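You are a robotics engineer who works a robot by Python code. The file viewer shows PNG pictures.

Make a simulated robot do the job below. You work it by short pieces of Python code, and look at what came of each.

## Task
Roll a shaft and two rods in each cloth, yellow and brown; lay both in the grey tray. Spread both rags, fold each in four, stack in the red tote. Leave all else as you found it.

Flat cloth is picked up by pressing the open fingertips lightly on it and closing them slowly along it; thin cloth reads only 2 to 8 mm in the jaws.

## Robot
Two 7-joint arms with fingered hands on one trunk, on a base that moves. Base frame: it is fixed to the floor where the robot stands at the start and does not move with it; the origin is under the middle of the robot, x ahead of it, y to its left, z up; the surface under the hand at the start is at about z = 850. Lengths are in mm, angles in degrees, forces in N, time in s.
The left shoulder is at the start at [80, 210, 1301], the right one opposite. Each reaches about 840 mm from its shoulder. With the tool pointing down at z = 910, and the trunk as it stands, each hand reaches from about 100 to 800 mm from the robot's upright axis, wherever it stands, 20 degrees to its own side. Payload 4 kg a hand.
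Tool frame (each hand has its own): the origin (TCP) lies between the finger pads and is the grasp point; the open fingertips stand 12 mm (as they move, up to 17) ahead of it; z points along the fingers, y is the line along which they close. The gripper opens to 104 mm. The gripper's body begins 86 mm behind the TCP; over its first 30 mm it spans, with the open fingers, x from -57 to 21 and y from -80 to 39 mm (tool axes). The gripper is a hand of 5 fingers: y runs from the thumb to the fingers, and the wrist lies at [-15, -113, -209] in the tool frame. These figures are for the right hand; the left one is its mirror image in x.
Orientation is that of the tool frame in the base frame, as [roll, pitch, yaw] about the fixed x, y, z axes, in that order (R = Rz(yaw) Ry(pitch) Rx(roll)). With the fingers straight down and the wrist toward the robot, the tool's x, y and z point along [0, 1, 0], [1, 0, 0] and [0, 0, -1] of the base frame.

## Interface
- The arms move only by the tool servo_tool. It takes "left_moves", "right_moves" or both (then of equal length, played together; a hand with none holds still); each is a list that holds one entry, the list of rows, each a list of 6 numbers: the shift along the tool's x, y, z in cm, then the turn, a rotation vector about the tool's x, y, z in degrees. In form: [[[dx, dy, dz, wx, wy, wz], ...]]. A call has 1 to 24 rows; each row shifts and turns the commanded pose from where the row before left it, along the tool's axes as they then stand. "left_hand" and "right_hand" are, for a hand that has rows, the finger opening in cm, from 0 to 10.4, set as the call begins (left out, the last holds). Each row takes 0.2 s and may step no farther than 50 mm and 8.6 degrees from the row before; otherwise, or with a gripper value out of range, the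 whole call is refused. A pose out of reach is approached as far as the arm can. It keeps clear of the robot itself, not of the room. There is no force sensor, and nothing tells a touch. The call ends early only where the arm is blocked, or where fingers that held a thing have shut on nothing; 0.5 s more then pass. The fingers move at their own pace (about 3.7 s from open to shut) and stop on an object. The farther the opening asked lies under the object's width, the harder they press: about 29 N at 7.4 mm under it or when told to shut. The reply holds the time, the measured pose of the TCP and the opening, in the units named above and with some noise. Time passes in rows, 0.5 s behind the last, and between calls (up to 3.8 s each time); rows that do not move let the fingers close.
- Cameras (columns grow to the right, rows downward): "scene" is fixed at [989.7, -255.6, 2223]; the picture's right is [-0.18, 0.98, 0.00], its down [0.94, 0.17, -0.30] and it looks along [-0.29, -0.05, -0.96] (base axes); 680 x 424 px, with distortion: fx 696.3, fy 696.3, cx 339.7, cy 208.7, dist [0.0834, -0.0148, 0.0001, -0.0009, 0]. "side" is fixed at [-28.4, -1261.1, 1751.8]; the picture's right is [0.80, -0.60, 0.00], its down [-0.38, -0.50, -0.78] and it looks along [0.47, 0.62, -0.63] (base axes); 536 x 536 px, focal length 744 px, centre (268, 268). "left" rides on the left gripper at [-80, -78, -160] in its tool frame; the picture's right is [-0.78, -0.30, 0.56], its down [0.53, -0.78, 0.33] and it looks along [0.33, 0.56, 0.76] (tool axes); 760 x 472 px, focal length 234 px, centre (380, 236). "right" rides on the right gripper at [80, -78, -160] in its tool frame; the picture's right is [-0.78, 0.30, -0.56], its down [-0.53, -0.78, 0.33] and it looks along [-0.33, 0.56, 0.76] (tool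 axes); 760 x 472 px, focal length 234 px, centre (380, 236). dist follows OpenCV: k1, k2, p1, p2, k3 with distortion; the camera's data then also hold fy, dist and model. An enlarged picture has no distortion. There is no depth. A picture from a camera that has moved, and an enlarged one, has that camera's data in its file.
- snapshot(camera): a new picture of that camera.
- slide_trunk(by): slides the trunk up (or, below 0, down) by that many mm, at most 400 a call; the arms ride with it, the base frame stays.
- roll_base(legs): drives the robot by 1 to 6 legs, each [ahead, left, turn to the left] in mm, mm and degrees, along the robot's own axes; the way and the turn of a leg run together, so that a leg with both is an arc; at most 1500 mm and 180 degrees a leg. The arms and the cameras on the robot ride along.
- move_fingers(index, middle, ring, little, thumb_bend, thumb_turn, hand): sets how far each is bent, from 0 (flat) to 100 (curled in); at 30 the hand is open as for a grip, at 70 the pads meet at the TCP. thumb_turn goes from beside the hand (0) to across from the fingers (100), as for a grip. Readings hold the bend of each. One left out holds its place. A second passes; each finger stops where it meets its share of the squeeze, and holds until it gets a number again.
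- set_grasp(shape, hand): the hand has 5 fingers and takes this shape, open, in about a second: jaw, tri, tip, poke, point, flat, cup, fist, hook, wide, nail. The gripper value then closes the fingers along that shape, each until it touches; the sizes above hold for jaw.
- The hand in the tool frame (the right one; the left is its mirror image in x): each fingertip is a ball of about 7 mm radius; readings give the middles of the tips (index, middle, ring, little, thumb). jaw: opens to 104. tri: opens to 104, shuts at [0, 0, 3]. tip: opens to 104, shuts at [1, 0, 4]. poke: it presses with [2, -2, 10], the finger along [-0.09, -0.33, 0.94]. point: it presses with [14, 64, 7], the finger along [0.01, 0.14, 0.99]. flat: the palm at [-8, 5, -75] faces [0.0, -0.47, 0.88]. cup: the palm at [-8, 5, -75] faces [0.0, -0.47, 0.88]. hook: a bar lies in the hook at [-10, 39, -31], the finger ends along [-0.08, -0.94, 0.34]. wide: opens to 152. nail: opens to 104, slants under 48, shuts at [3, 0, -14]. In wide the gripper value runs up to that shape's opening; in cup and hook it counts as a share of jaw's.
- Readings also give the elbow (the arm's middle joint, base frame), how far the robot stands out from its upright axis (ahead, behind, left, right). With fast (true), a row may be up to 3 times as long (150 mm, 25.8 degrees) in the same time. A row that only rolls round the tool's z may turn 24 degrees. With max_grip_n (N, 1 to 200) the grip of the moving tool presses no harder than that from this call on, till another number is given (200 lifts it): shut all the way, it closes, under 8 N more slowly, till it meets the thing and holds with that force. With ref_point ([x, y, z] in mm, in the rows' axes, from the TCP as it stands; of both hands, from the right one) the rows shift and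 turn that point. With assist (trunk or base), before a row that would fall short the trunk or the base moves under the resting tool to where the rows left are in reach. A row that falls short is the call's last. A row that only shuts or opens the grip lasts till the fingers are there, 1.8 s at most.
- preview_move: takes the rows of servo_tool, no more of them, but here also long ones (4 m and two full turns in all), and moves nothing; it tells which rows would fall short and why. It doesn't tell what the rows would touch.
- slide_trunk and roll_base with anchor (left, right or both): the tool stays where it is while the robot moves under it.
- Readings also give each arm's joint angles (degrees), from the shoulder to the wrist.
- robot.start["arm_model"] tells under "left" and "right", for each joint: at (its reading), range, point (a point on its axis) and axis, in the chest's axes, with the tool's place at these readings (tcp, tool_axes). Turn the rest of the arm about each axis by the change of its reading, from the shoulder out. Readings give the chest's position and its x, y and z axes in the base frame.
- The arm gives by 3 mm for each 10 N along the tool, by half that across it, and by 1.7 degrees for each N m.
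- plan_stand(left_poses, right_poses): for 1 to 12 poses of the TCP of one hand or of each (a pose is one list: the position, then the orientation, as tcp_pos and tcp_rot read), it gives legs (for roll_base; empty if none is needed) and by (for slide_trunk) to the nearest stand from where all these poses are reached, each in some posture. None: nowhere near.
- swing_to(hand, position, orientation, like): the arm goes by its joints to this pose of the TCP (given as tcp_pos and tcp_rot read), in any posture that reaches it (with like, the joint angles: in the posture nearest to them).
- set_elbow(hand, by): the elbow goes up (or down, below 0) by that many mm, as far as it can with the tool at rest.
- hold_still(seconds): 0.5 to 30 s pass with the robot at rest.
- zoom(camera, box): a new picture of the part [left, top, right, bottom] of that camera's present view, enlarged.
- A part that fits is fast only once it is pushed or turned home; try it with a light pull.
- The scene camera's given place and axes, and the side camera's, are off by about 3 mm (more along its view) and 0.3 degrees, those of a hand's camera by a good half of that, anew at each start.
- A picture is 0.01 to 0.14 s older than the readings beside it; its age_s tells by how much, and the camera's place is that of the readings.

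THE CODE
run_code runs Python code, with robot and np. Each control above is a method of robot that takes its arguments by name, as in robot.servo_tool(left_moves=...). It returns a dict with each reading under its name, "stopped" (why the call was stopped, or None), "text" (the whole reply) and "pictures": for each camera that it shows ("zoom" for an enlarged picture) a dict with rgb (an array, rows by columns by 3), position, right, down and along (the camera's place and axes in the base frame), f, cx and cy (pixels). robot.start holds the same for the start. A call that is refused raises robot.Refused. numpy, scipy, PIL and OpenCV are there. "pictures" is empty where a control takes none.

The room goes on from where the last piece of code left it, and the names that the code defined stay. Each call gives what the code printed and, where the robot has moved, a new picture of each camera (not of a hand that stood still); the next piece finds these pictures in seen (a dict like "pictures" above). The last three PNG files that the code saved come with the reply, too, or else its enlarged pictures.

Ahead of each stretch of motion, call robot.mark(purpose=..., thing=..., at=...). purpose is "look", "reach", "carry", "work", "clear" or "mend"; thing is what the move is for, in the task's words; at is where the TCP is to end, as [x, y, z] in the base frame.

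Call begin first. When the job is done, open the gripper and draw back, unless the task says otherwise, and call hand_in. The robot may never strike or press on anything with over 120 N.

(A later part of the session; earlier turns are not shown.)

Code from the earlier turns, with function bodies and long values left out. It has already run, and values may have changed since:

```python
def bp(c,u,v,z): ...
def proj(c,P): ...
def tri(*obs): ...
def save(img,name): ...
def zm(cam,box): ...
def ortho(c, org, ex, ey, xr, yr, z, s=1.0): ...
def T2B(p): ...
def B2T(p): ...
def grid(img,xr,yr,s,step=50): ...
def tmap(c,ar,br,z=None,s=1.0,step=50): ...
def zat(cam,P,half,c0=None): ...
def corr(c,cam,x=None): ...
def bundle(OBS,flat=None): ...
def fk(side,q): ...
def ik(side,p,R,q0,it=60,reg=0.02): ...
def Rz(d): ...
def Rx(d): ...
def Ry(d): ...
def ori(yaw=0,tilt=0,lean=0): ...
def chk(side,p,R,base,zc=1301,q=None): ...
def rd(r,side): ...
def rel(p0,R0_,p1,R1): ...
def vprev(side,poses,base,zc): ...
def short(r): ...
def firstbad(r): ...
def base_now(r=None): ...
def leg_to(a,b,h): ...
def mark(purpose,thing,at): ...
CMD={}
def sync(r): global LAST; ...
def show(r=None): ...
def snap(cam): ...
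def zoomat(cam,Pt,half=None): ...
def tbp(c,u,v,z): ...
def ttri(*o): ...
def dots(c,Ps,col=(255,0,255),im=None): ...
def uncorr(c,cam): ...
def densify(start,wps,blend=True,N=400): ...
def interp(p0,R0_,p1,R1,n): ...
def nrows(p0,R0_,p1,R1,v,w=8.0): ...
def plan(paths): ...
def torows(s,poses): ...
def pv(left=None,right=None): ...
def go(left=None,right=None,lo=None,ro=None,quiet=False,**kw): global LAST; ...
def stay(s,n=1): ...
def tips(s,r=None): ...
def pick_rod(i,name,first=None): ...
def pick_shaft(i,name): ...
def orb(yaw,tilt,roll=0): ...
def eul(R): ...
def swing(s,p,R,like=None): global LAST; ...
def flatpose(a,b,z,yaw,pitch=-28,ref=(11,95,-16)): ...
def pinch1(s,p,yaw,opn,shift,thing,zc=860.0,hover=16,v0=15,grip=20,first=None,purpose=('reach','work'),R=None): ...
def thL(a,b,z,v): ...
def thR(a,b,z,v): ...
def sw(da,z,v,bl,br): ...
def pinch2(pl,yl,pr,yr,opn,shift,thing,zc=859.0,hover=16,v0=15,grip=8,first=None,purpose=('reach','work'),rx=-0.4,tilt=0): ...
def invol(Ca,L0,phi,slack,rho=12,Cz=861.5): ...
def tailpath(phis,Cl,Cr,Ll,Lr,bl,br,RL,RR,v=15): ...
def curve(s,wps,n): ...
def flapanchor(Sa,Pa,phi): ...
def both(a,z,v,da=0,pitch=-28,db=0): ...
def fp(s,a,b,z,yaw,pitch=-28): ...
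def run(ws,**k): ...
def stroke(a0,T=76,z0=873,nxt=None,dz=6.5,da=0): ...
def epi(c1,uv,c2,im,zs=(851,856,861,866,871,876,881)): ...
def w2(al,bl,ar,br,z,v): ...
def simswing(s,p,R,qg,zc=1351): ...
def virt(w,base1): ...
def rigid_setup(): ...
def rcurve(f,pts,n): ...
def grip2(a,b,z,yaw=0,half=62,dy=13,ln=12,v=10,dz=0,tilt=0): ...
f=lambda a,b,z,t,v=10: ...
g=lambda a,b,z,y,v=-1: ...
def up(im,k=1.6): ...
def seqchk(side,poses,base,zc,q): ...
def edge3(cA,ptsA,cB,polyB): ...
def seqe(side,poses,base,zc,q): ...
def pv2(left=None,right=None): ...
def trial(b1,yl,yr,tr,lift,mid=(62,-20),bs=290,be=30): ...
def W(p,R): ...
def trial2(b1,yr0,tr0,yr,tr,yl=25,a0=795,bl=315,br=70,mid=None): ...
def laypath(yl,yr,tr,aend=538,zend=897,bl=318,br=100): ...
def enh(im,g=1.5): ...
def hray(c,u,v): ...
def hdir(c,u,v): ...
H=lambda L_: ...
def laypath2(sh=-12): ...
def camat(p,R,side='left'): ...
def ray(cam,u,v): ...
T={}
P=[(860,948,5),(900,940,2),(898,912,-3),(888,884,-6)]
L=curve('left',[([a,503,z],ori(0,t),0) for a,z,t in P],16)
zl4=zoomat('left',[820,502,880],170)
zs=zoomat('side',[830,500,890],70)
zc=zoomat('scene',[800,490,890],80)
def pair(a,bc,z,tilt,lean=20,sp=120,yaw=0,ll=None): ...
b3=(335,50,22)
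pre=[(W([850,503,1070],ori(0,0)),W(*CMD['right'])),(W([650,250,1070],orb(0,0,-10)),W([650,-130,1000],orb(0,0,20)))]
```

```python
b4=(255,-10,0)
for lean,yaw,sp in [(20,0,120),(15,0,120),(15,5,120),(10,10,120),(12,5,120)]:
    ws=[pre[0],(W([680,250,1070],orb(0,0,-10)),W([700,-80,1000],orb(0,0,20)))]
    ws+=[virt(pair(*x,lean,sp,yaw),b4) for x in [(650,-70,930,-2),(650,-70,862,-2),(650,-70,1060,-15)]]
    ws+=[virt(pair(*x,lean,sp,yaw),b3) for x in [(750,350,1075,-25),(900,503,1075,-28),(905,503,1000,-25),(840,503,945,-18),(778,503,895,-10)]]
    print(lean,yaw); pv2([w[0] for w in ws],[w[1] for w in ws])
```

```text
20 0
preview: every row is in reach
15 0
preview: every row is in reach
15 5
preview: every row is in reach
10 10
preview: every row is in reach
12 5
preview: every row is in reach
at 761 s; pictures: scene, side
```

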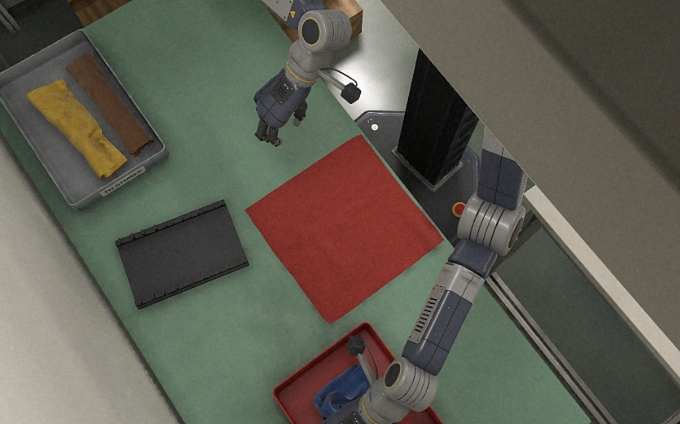

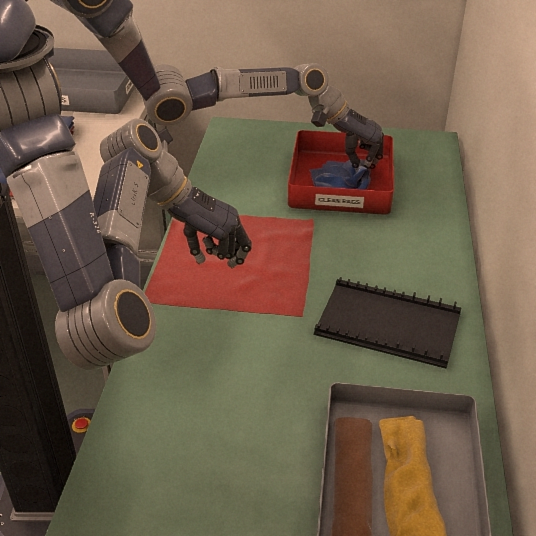

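```python
tg=virt((W([650,-70,1040],ori(0,0)),W([690,-290,990],ori(5,0))),b4); print(tg[0][0].round(),tg[1][0].round())
L=curve('left',[([870,503,1010],ori(0,0),0),([830,470,1110],ori(0,0),0),([760,250,1075],ori(3,0),0),tg[0]],24)
R_=curve('right',[([740,-60,1000],ori(8,0),0),tg[1]],24)
print([(round(w[0][0]),round(w[0][1]),round(w[0][2])) for w in L[:14]])
assert pv(L,R_); mark('mend','blue rag',[650,-70,1040])
go(left=L,right=R_,quiet=True)
r=robot.roll_base(legs=[leg_to(*b4)]); sync(r); show(); print(r['stands out'])
zl4=zoomat('left',[650,-70,970],150); zr5=zoomat('right',[650,-70,960],130); zs=zoomat('side',[650,-70,960],90)
save(enh(zl4['rgb'],1.4),'zl4.png'); save(enh(zr5['rgb'],1.7),'zr5.png'); save(enh(zs['rgb'],1.4),'zs.png')
```

```text
[ 735.   39. 1040.] [ 805. -173.  990.]
[(886, 503, 898), (883, 503, 916), (880, 503, 936), (877, 503, 960), (872, 501, 986), (866, 498, 1013), (857, 492, 1042), (845, 482, 1070), (832, 459, 1089), (819, 428, 1096), (807, 395, 1097), (795, 362, 1093), (785, 328, 1087), (776, 295, 1082)]
preview: every row is in reach
t 768.8 stopped None base [254.1  -9.6  -0.3] chest z 1351.1
  left [ 649.   -72.6 1040.1] err [0. 0. 0.] [0. 0. 0.] open 0.0 q [-11.0, 30.2, -52.6, 103.1, -9.6, -104.4, 59.5] elb [ 472.9  189.3 1086. ]
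  right [ 688.  -292.6  989.9] err [0. 0. 0.] [0. 0. 0.] open 36.3 q [79.9, 75.6, -116.6, 112.0, 36.1, -44.1, 50.7] elb [ 364.1 -510.7 1285. ]
[500.0, 270.0, 280.0, 570.0]
at 769 s; pictures: scene, right, left, side, zl4.png, zr5.png, zs.png
```

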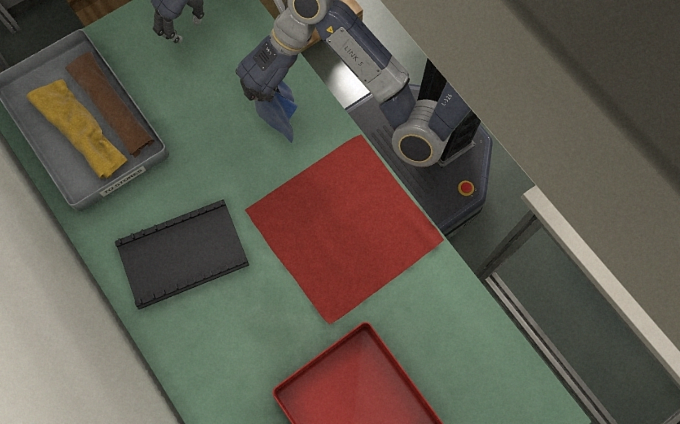

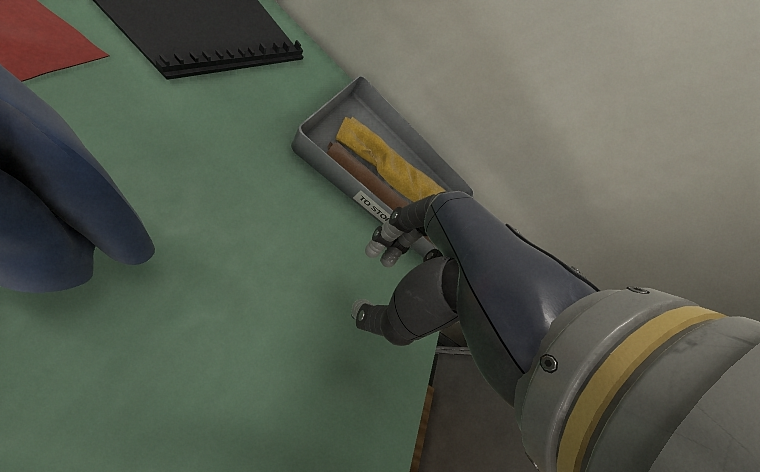

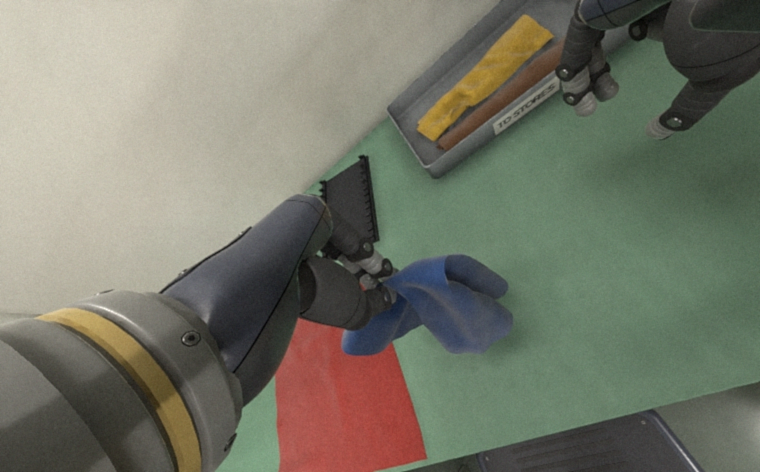

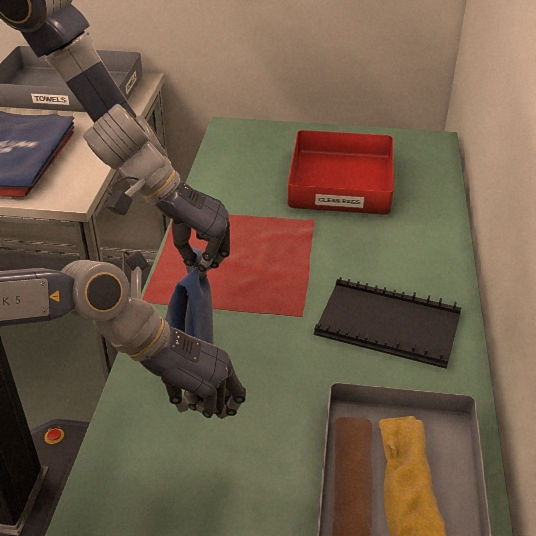

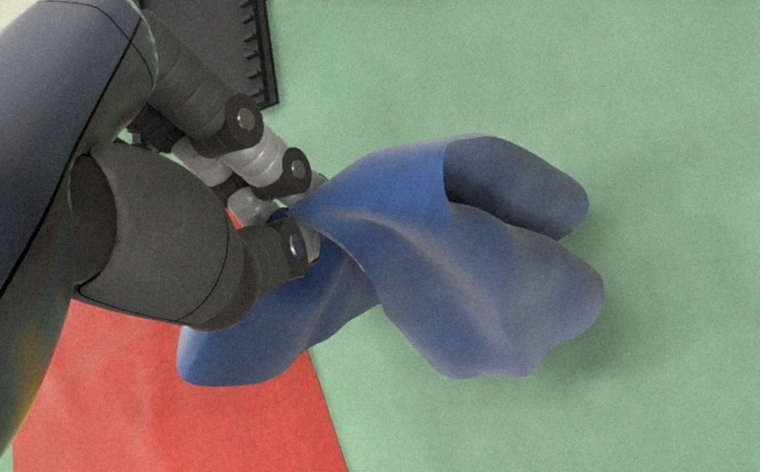

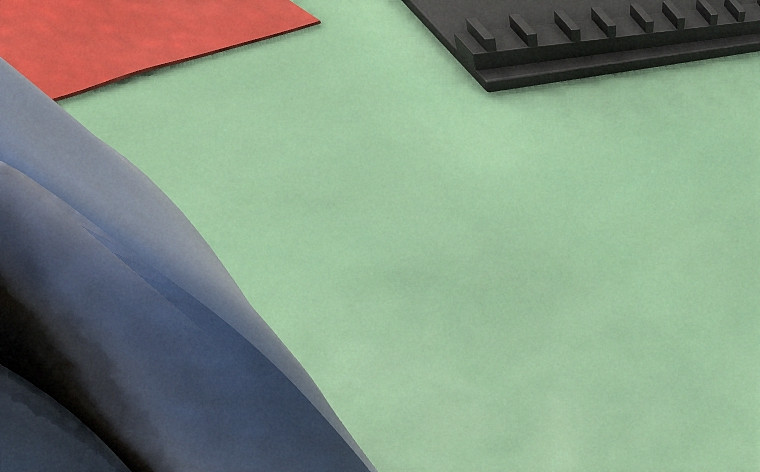

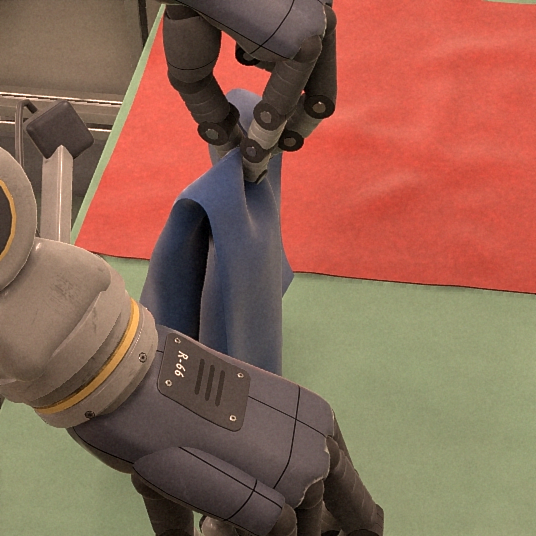

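```python
L=[([655,-72,1002],ori(0,0),-3),([651,-72,988],ori(0,0),-2),([645,-72,970],ori(0,0),-3)]
assert pv(L); mark('mend','blue rag',[648,-72,870])
go(left=L)
zl4=zoomat('left',[650,-70,900],170); zc=zoomat('scene',[650,-70,880],75); zs=zoomat('side',[650,-70,900],90)
save(enh(zl4['rgb'],1.4),'zl4.png'); save(enh(zc['rgb'],1.5),'zc.png'); save(enh(zs['rgb'],1.4),'zs.png')
```

```text
preview: every row is in reach
t 775.3 stopped None base [254.4  -9.4  -0.2] chest z 1351.1
  left [645.6 -71.2 969.8] err [ 0.6  0.8 -0.2] [ 0.2 -0.1 -0. ] open 0.0 q [-7.7, 20.7, -55.8, 97.3, -16.1, -92.0, 61.4] elb [ 430.   204.7 1067. ]
  right [ 689.1 -291.8  989.6] err [ 1.1  0.8 -0.3] [-0.1 -0.   0.1] open 36.3 q [80.0, 75.6, -116.7, 112.0, 36.2, -44.1, 50.7] elb [ 364.1 -510.7 1285. ]
at 776 s; pictures: scene, left, side, zl4.png, zc.png, zs.png
```

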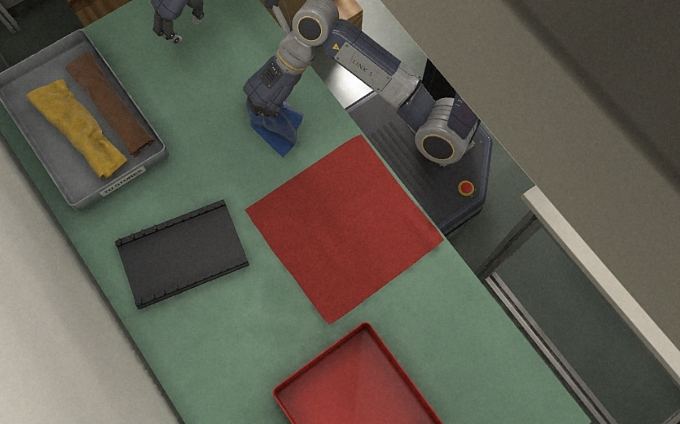

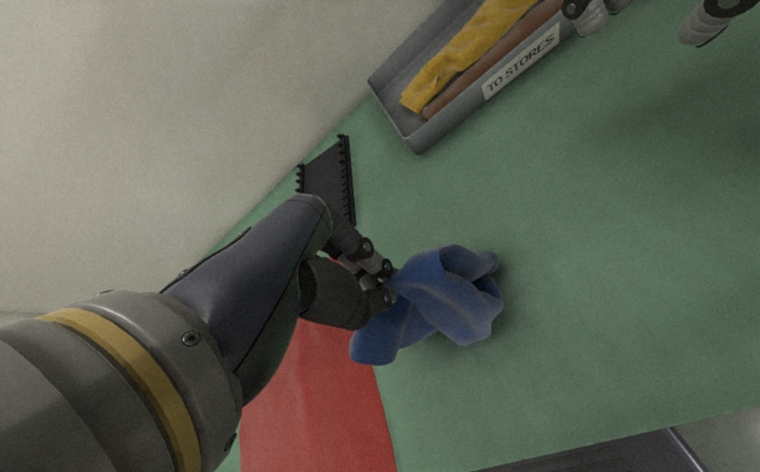

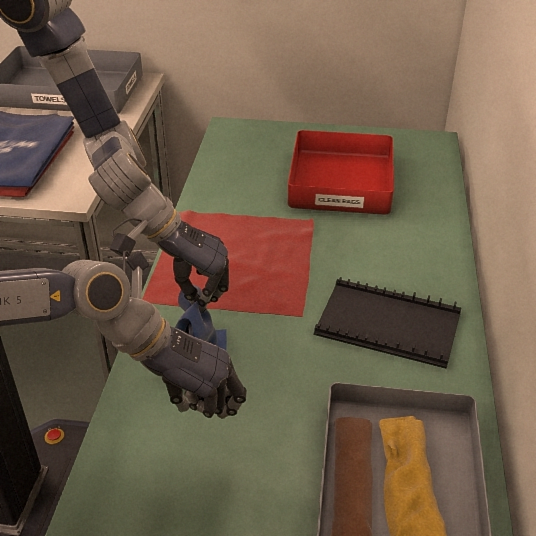

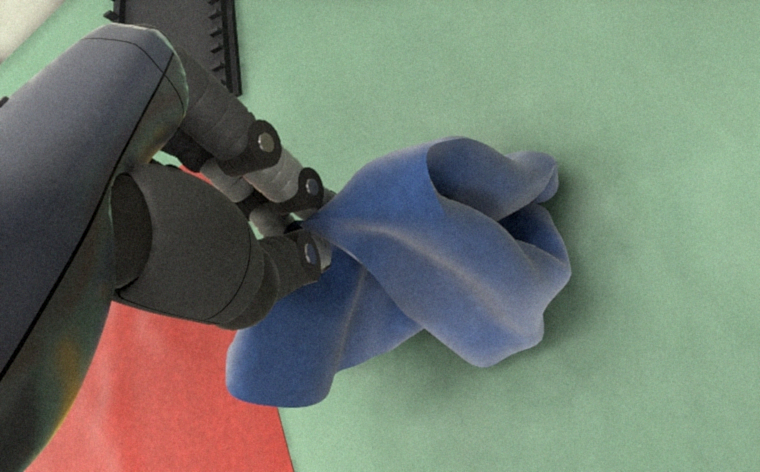

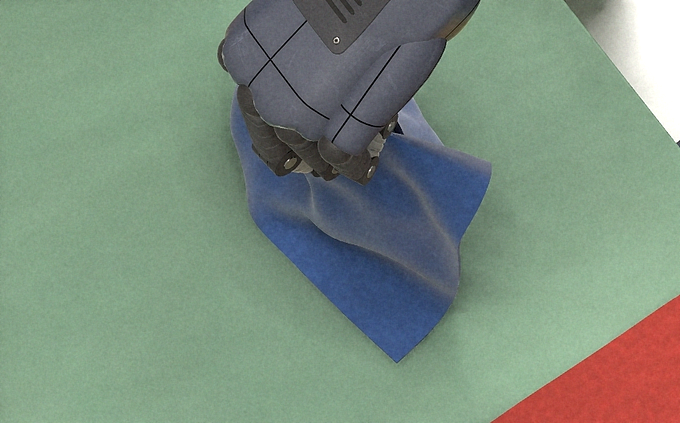

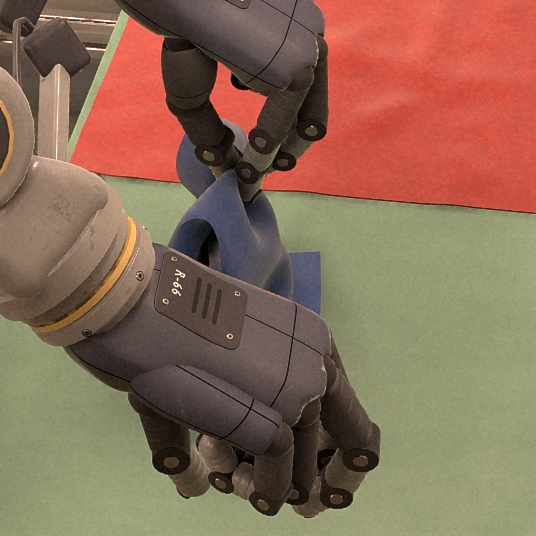

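```python
L=curve('left',[([600,-72,935],ori(0,-4),0),([540,-72,886],ori(0,-10),0)],12)
R_=curve('right',[([700,-260,985],ori(40,0),0),([690,-170,960],ori(80,0),0)],12)
assert pv(L,R_); mark('mend','blue rag',L[-1][0])
r=go(left=L,right=R_); print(r['stands out'])
zr5=zoomat('right',[610,-70,865],150); zc=zoomat('scene',[610,-70,870],60); zs=zoomat('side',[610,-70,870],80)
save(enh(zr5['rgb'],1.6),'zr5.png'); save(enh(zc['rgb'],1.5),'zc.png'); save(enh(zs['rgb'],1.4),'zs.png')
```

```text
preview: every row is in reach
t 779.5 stopped None base [254.4  -9.4  -0.2] chest z 1350.9
  left [541.1 -71.5 885.7] err [ 1.1  0.5 -0.3] [ 0.1  0.2 -0.1] open 0.0 q [-7.3, -7.7, -62.6, 93.2, -52.0, -75.1, 76.1] elb [ 286.   225.1 1055. ]
  right [ 690.8 -169.3  960. ] err [0.8 0.7 0. ] [-0.2  0.  -0.1] open 36.3 q [55.3, 77.0, -115.1, 88.8, 112.0, -41.5, -62.9] elb [ 483.5 -471.4 1292. ]
[500.0, 270.0, 290.0, 530.0]
at 780 s; pictures: scene, right, left, side, zr5.png, zc.png, zs.png
```

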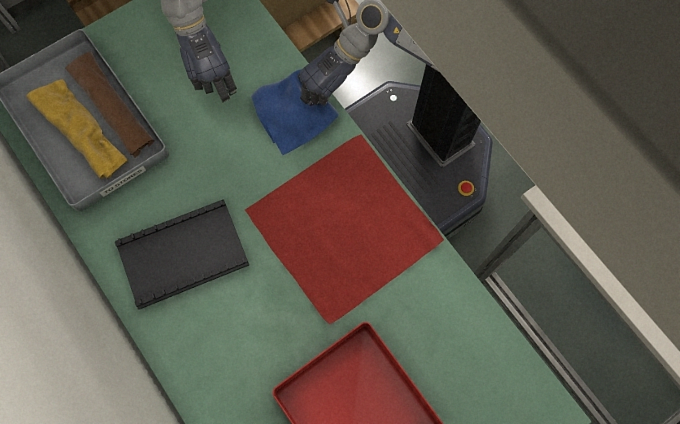

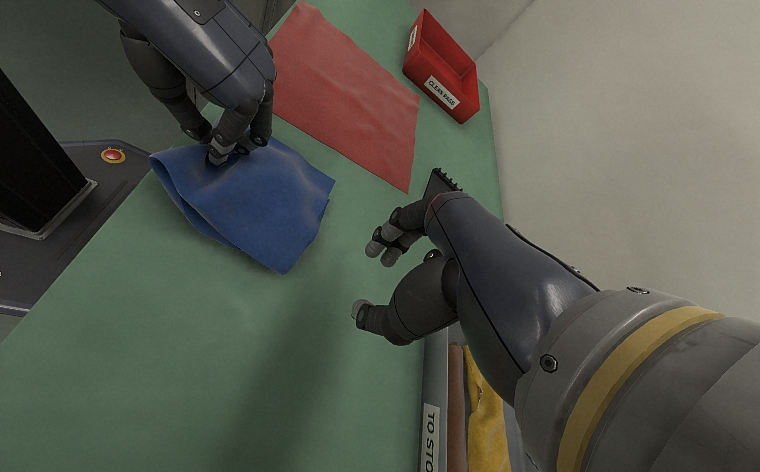

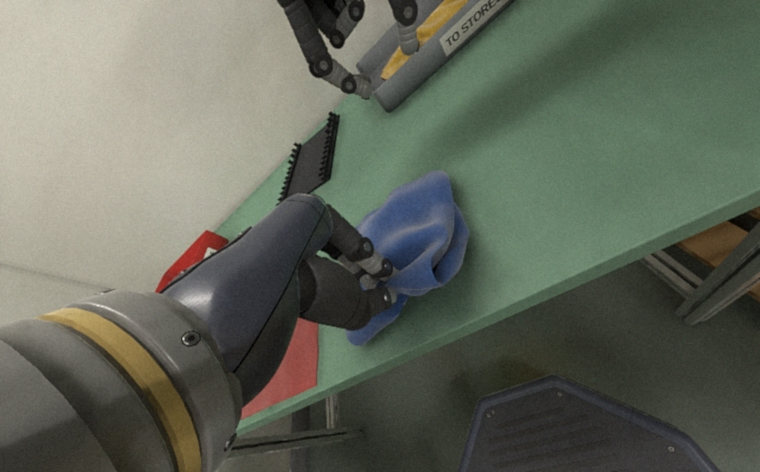

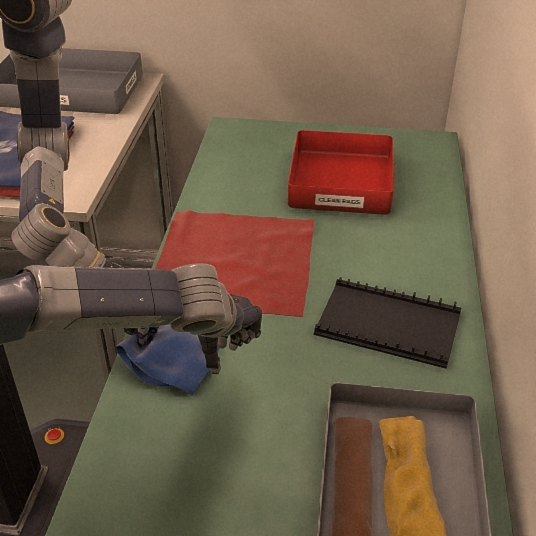

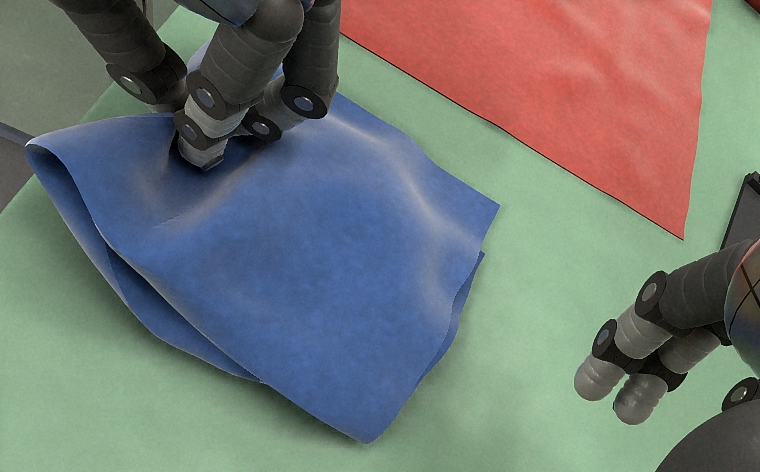

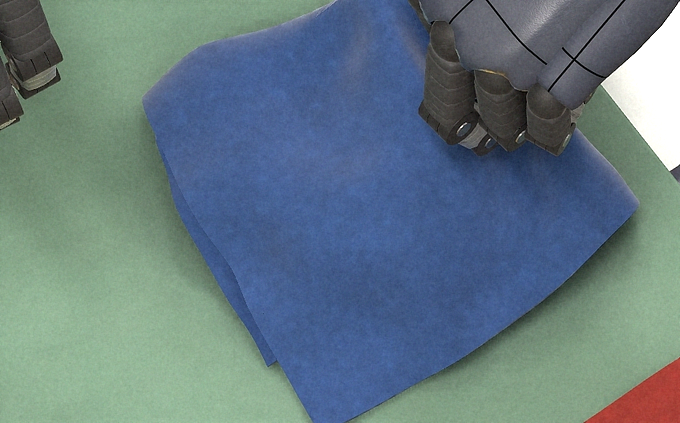

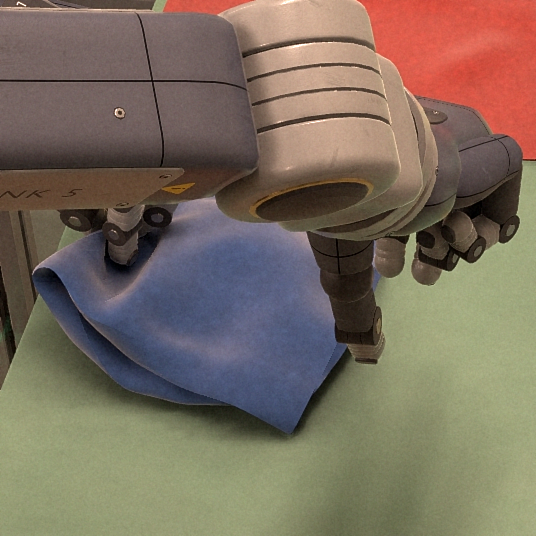

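```python
print('K1',ttri((zr5,500,206),(zc,318,428)),'K2',ttri((zr5,484,252),(zc,269,366)),'F1',ttri((zr5,367,443),(zs,292,434),(zc,142,100)))
print('ridge end',ttri((zr5,26,146),(zs,33,272)))
zr6=zoomat('right',[655,-60,860],80); zl6=zoomat('left',[590,-100,865],90); zc6=zoomat('scene',[620,-40,865],57)
save(enh(zr6['rgb'],1.6),'zr6.png'); save(enh(zl6['rgb'],1.5),'zl6.png'); save(enh(tmap(zc6,(490,700),(-160,40),858,4,20),1.4),'m.png')
```

```text
K1 (array([661.9,  -8.9, 852.1]), array([0.6, 0.6])) K2 (array([662.3, -41. , 849.8]), array([0.8, 0.8])) F1 (array([ 640.4, -159.9,  852. ]), array([1.1, 0.6, 1.5]))
ridge end (array([ 508.4, -119.7,  903.3]), array([0.3, 0.3]))
at 780 s; pictures: zr6.png, zl6.png, m.png
```

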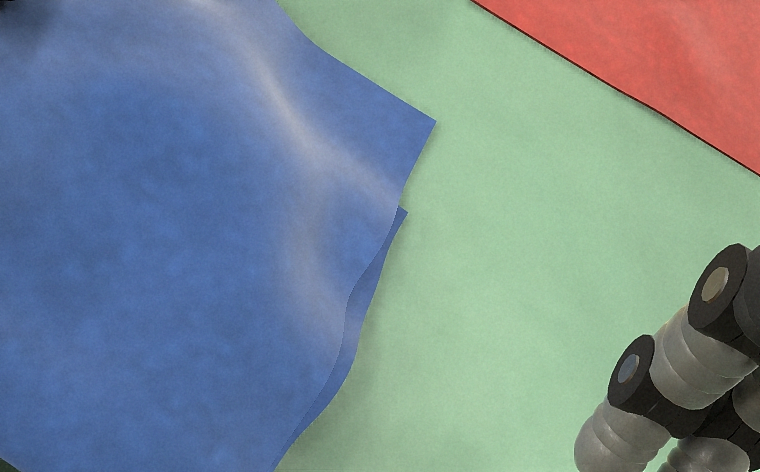

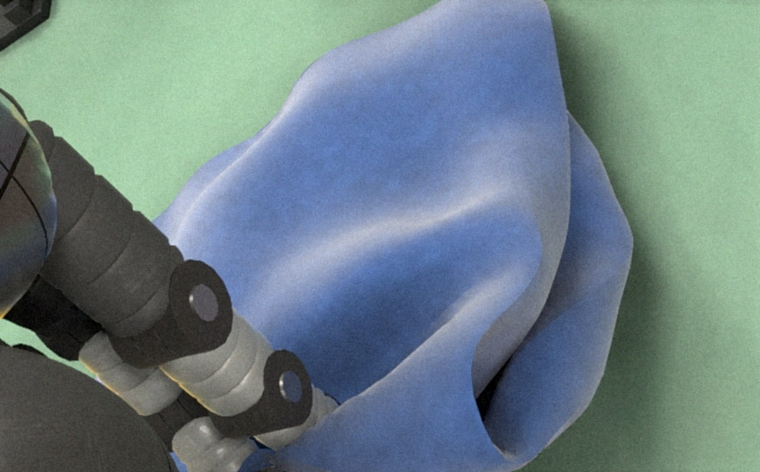

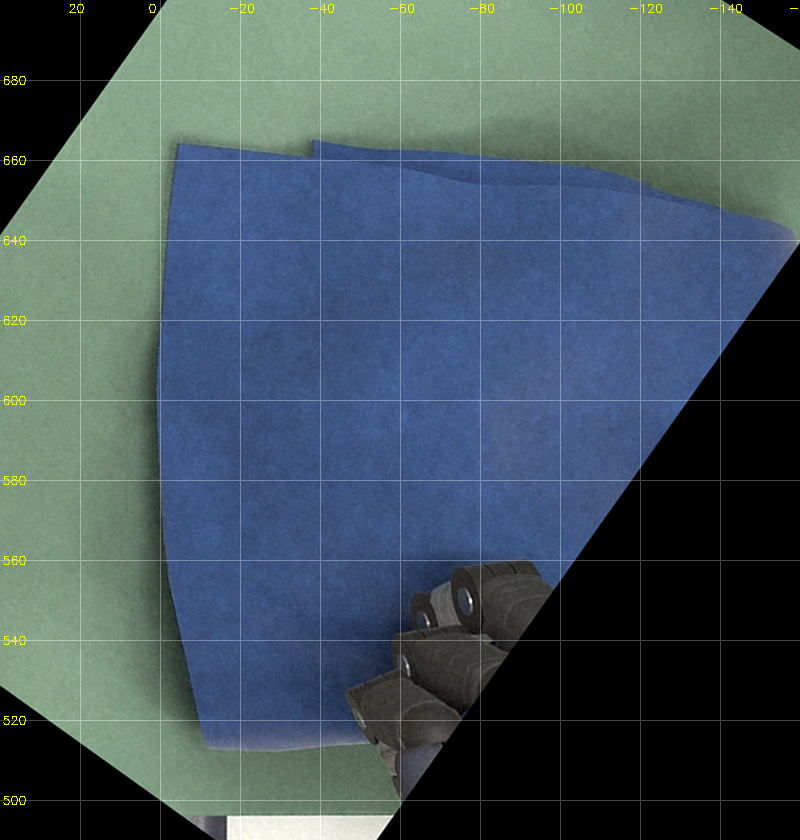

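```python
pL,RL_=CMD['left']
L=[(pL+[-2,0,2],RL_,-2),(pL+[-4,0,10],RL_,-2)]
mark('clear','blue rag',[620,150,980]); go(left=L,lo=32,quiet=True)
RK=orb(10,0)@Rx(-1.0)
L=curve('left',[([535,-40,965],ori(-5,-5),0),([630,150,985],ori(-25,0),0)],16)
R_=curve('right',[([700,-165,958],ori(60,0),0),([670,-90,945],ori(30,0),0),([632,-26,912],RK,0)],16)
assert pv(L,R_); mark('mend','blue rag',R_[-1][0])
r=go(left=L,right=R_,ro=30); print(r['stands out'])
zr6=zoomat('right',[632,-26,855],75); zc6=zoomat('scene',[600,-70,865],60); zl6=zoomat('left',[610,-40,860],90)
x=RK[:,0]; y=RK[:,1]; P0=np.array([632,-26,853.])
save(enh(dots(zr6,[P0+22*y+8*x,P0+22*y-8*x,P0-22*y]),1.6),'zr6.png'); save(enh(zl6['rgb'],1.5),'zl6.png'); save(enh(tmap(zr6,(570,690),(-90,20),853,5,10),1.6),'m.png')
```

```text
preview: every row is in reach
t 785.1 stopped None base [254.4  -9.4  -0.2] chest z 1351.0
  left [630.4 150.6 984.2] err [ 0.4  0.6 -0.8] [-0.3 -0.1  0.1] open 33.3 q [4.6, -9.6, -1.0, 122.4, 17.0, -79.5, -26.4] elb [ 263.   195.8 1059. ]
  right [632.1 -25.1 911.3] err [ 0.1  0.9 -0.7] [-0.   0.1  0.1] open 30.6 q [44.5, 32.4, -113.6, 104.2, -5.4, -73.5, 67.8] elb [ 437.8 -349.8 1102. ]
[440.0, 270.0, 280.0, 410.0]
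at 785 s; pictures: scene, right, left, side, zr6.png, zl6.png, m.png
```

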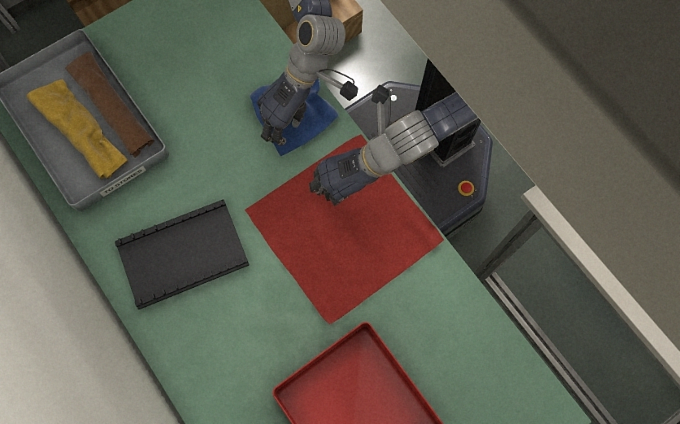

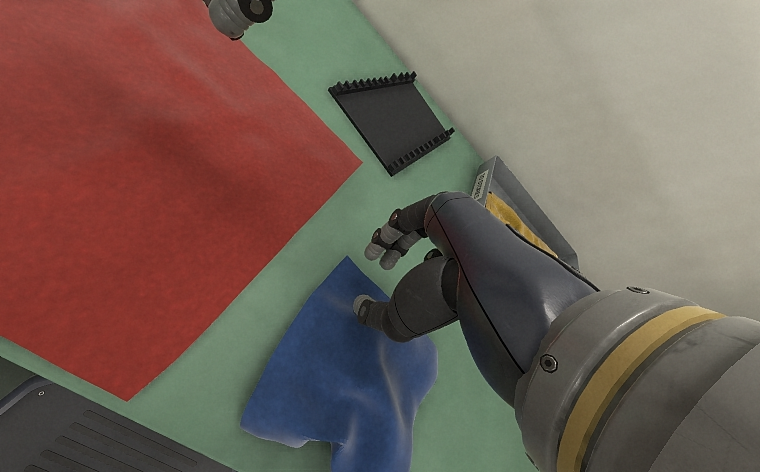

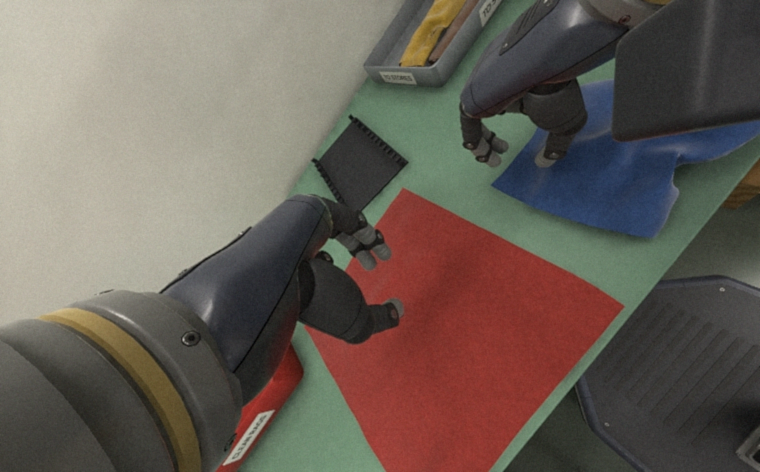

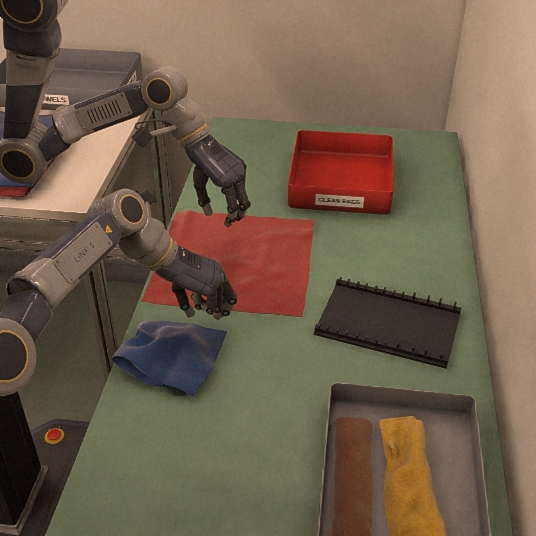

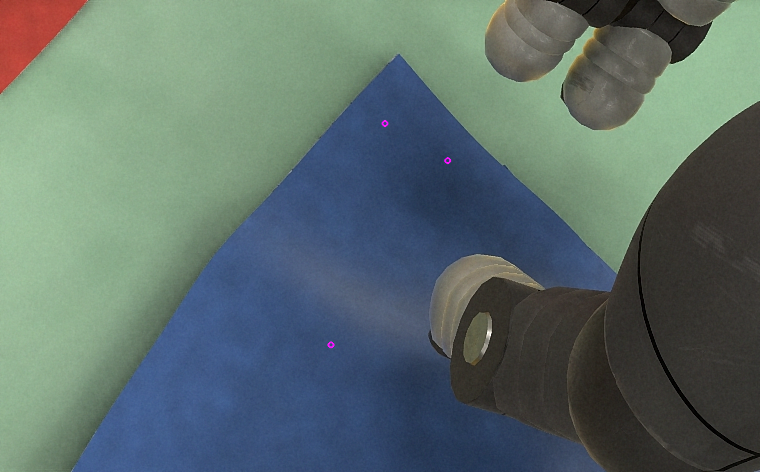

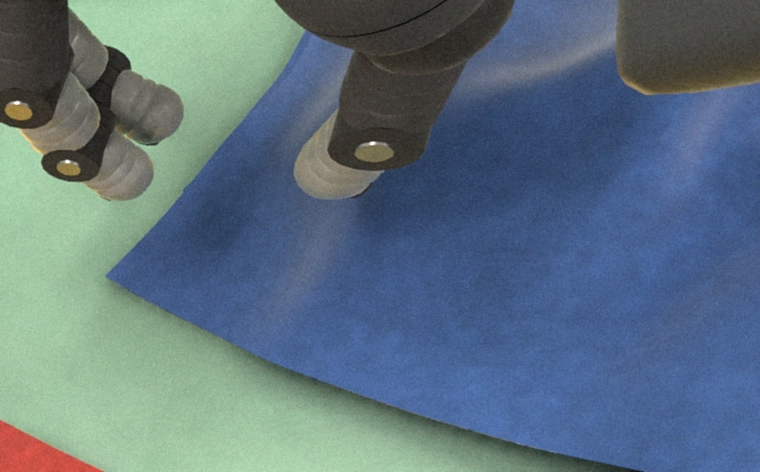

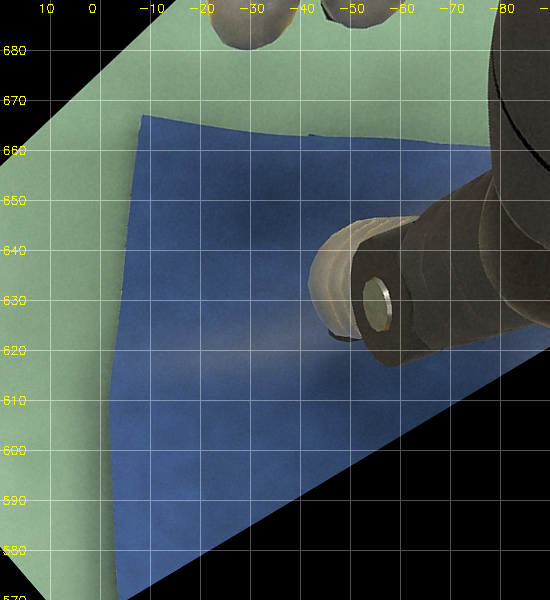

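```python
RK=orb(0,0)@Rx(-1.0); pk=np.array([639.5,-21.0,859.8])
Rw=[(pk+[0,0,16],RK,-3),(pk+[0,0,5],RK,-2),(pk,RK,-2)]
assert pv(right=Rw); mark('mend','blue rag',pk)
go(right=Rw,ro=26); print(tips('right')[[0,1,4]])
go(right=[(pk+[1.5,0,.8],RK,-5),(pk+[1.5,0,.8],RK,-2)],ro=0,max_grip_n=12,quiet=True); print(tips('right')[[0,1,4]])
go(right=[(pk+[1.5,-1,12],RK,-2),(pk+[2,-14,52],orb(8,0),-3)])
zr6=zoomat('right',CMD['right'][0],100); zl6=zoomat('left',[635,-40,875],70); zs=zoomat('side',[620,-60,880],60)
save(enh(zr6['rgb'],1.6),'zr6.png'); save(enh(zl6['rgb'],1.5),'zl6.png'); save(enh(zs['rgb'],1.4),'zs.png')
```

```text
preview: every row is in reach
t 786.9 stopped None base [254.4  -9.4  -0.2] chest z 1351.1
  left [629.9 150.6 984.4] err [-0.1  0.6 -0.6] [-0.3 -0.2  0.1] open 33.3 q [4.6, -9.6, -1.0, 122.3, 17.0, -79.5, -26.4] elb [ 263.7  196.4 1059. ]
  right [640.1 -19.6 862.7] err [0.6 1.4 2.9] [-0.2  0.1 -0. ] open 26.4 q [39.6, 24.4, -108.8, 92.4, -13.7, -72.7, 76.0] elb [ 419.2 -316.3 1081. ]
[[660.4 -10.4 858.6]
 [659.4 -28.2 858.7]
 [619.  -19.7 860.1]]
[[641.3  -9.1 859.4]
 [642.6 -27.4 859.6]
 [637.3 -19.9 859.4]]
t 791.6 stopped None base [254.4  -9.4  -0.2] chest z 1351.4
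  left [630.4 150.4 984.4] err [ 0.4  0.4 -0.6] [-0.3 -0.2  0.1] open 33.3 q [4.6, -9.6, -1.0, 122.4, 17.0, -79.4, -26.5] elb [ 263.   195.8 1059. ]
  right [642.6 -34.2 911.7] err [ 1.1  0.8 -0.1] [-0.2 -0.  -0. ] open 0.0 q [44.6, 32.3, -110.9, 103.2, -3.8, -74.1, 66.5] elb [ 436.4 -348.4 1102. ]
at 792 s; pictures: scene, right, side, zr6.png, zl6.png, zs.png
```

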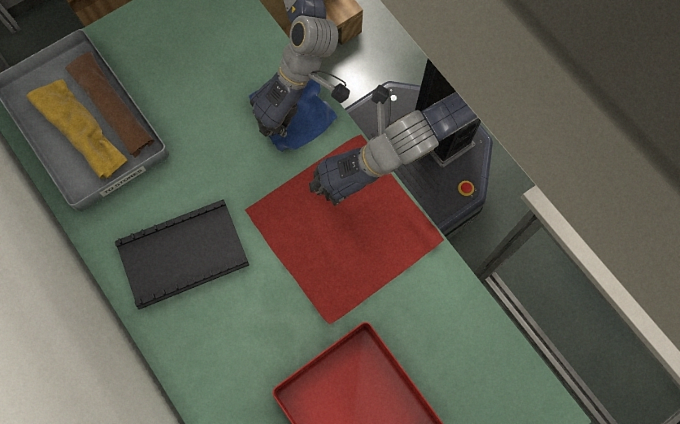

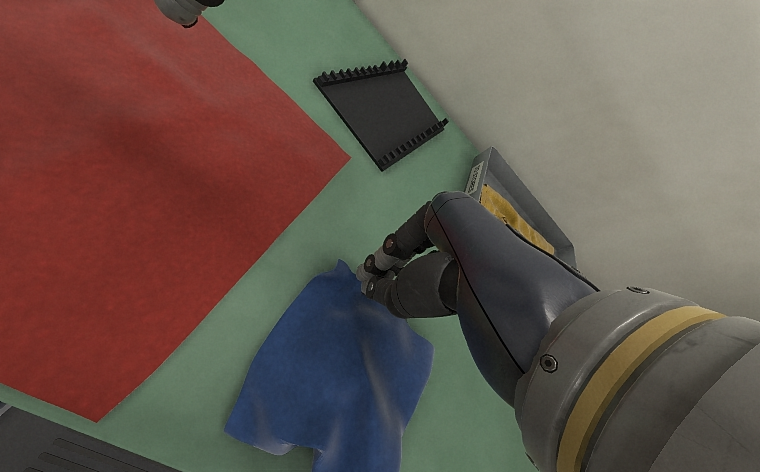

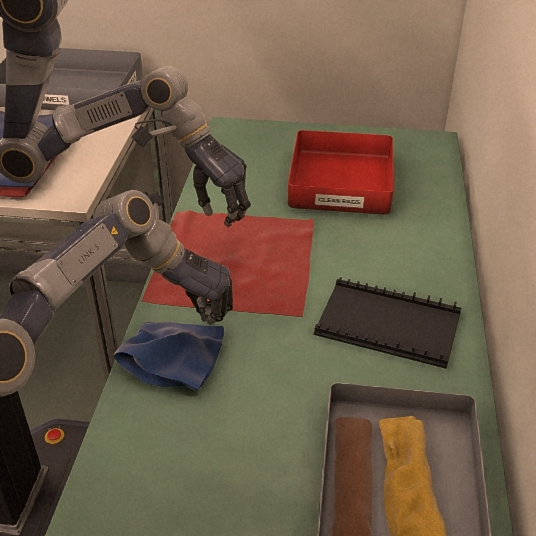

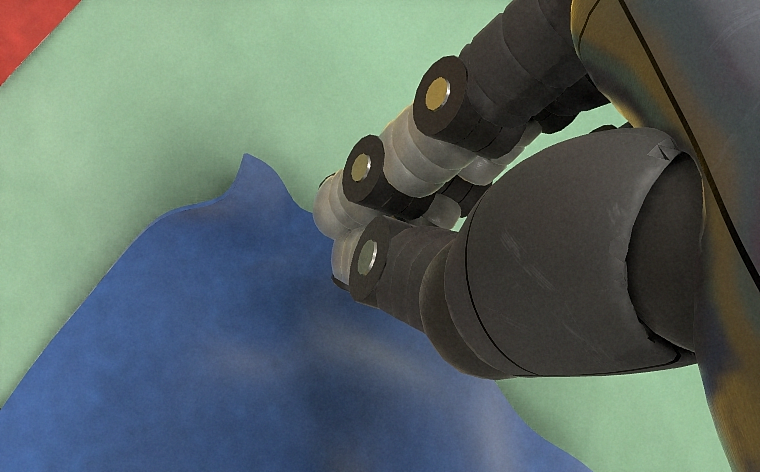

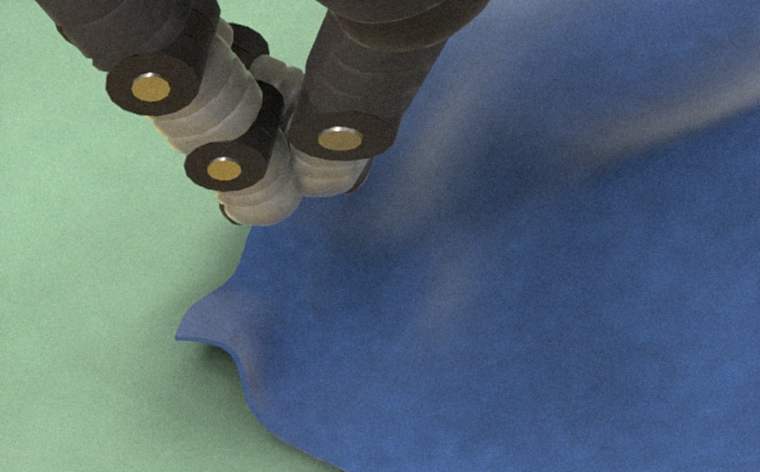

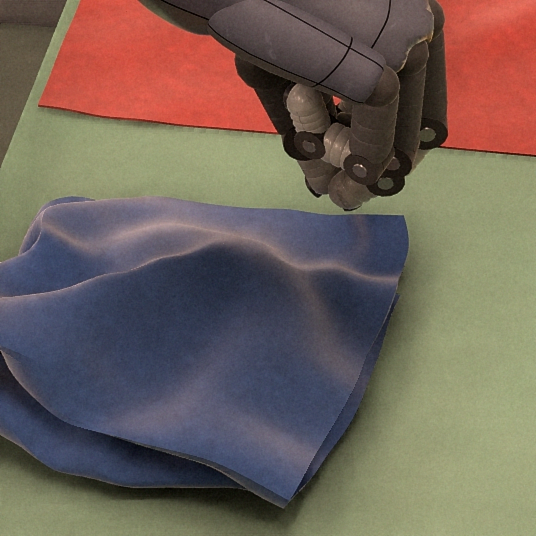

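```python
print('K1',ttri((zr6,246,153),(zl6,176,339),(zs,404,215)))
print('open edge'); edge3(zl6,[(205,339),(233,352),(243,380),(255,412),(285,440),(335,466)],zr6,[(246,153),(240,170),(230,190),(215,200),(190,207),(160,218),(130,250),(80,310),(30,370)])
print('end edge'); edge3(zl6,[(182,318),(200,298),(232,277),(243,250)],zr6,[(246,153),(262,159),(278,175),(292,200),(310,213)])
print('end edge s'); edge3(zr6,[(262,159),(278,175),(292,200),(310,213)],zs,[(404,215),(409,245),(402,275),(390,305),(375,345)])
```

```text
K1 (array([662. ,  -9.8, 865.1]), array([1.3, 1.3, 0.2]))
open edge
(205, 339) [657.7 -11.6 864.6] [0.1 0.1] [242. 165.]
(233, 352) [654.1 -14.5 856.3] [0.1 0.1] [230. 190.]
(243, 380) [652.7 -13.8 845.2] [0.1 0.1] [208. 202.]
(255, 412) [647.9  -9.7 839.9] [0. 0.] [180. 211.]
(285, 440) [637.8  -5.6 841.1] [0.1 0.1] [148. 231.]
(335, 466) [624.9  -4.1 841.4] [0.1 0.1] [114. 269.]
end edge
(182, 318) [667.7 -17.3 857.5] [1. 1.] [262. 159.]
(200, 298) [654.2 -11.1 883.4] [1. 1.] [262. 159.]
(232, 277) [648.4 -14.  891.3] [0.1 0.1] [278. 175.]
(243, 250) [630.2  -0.  929.5] [1. 1.] [262. 159.]
end edge s
(262, 159) [663.9 -15.7 862.5] [0. 0.] [407. 231.]
(278, 175) [665.3 -22.8 858.5] [0. 0.] [407. 252.]
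(292, 200) [664.4 -31.3 853.7] [0. 0.] [402. 276.]
(310, 213) [664.1 -37.5 854.8] [0.1 0.1] [398. 285.]
at 792 s; pictures: none, as the robot has not moved
```

```python
RK=orb(45,0)@Rx(0.5); h=np.array([.7071,.7071,0]); Tb=np.array([642.5,-29.3,860.3])
po=Tb+25*h; pc=Tb+8.5*h+[0,0,.3]
Rw=curve('right',[(po+[-3,-5,45],orb(35,0),0),(po+[0,0,14],RK,0)],8)+[(po+[0,0,4],RK,-2),(po,RK,-2)]
assert pv(right=Rw); mark('mend','blue rag',pc)
go(right=Rw,ro=36); print(tips('right')[[0,1,4]])
zl6=zoomat('left',[655,-20,860],50); zr6=zoomat('right',[655,-20,860],70)
save(enh(zr6['rgb'],1.6),'zr6.png'); save(enh(zl6['rgb'],1.5),'zl6.png')
```

```text
preview: every row is in reach
t 797.2 stopped None base [254.4  -9.4  -0.2] chest z 1351.4
  left [630.1 150.2 984.4] err [ 0.1  0.2 -0.6] [-0.2 -0.2  0.1] open 33.3 q [4.6, -9.7, -1.0, 122.4, 17.0, -79.4, -26.5] elb [ 263.   195.8 1059. ]
  right [660.7  -9.7 862.2] err [0.5 1.9 1.9] [ 0.1  0.1 -0.1] open 35.4 q [37.9, 47.8, -115.1, 89.2, 22.8, -39.2, 37.3] elb [ 499.7 -373.3 1156. ]
[[671.2  14.3 858.1]
 [685.2   1.5 858.9]
 [641.7 -28.6 859.8]]
at 797 s; pictures: scene, right, side, zr6.png, zl6.png
```

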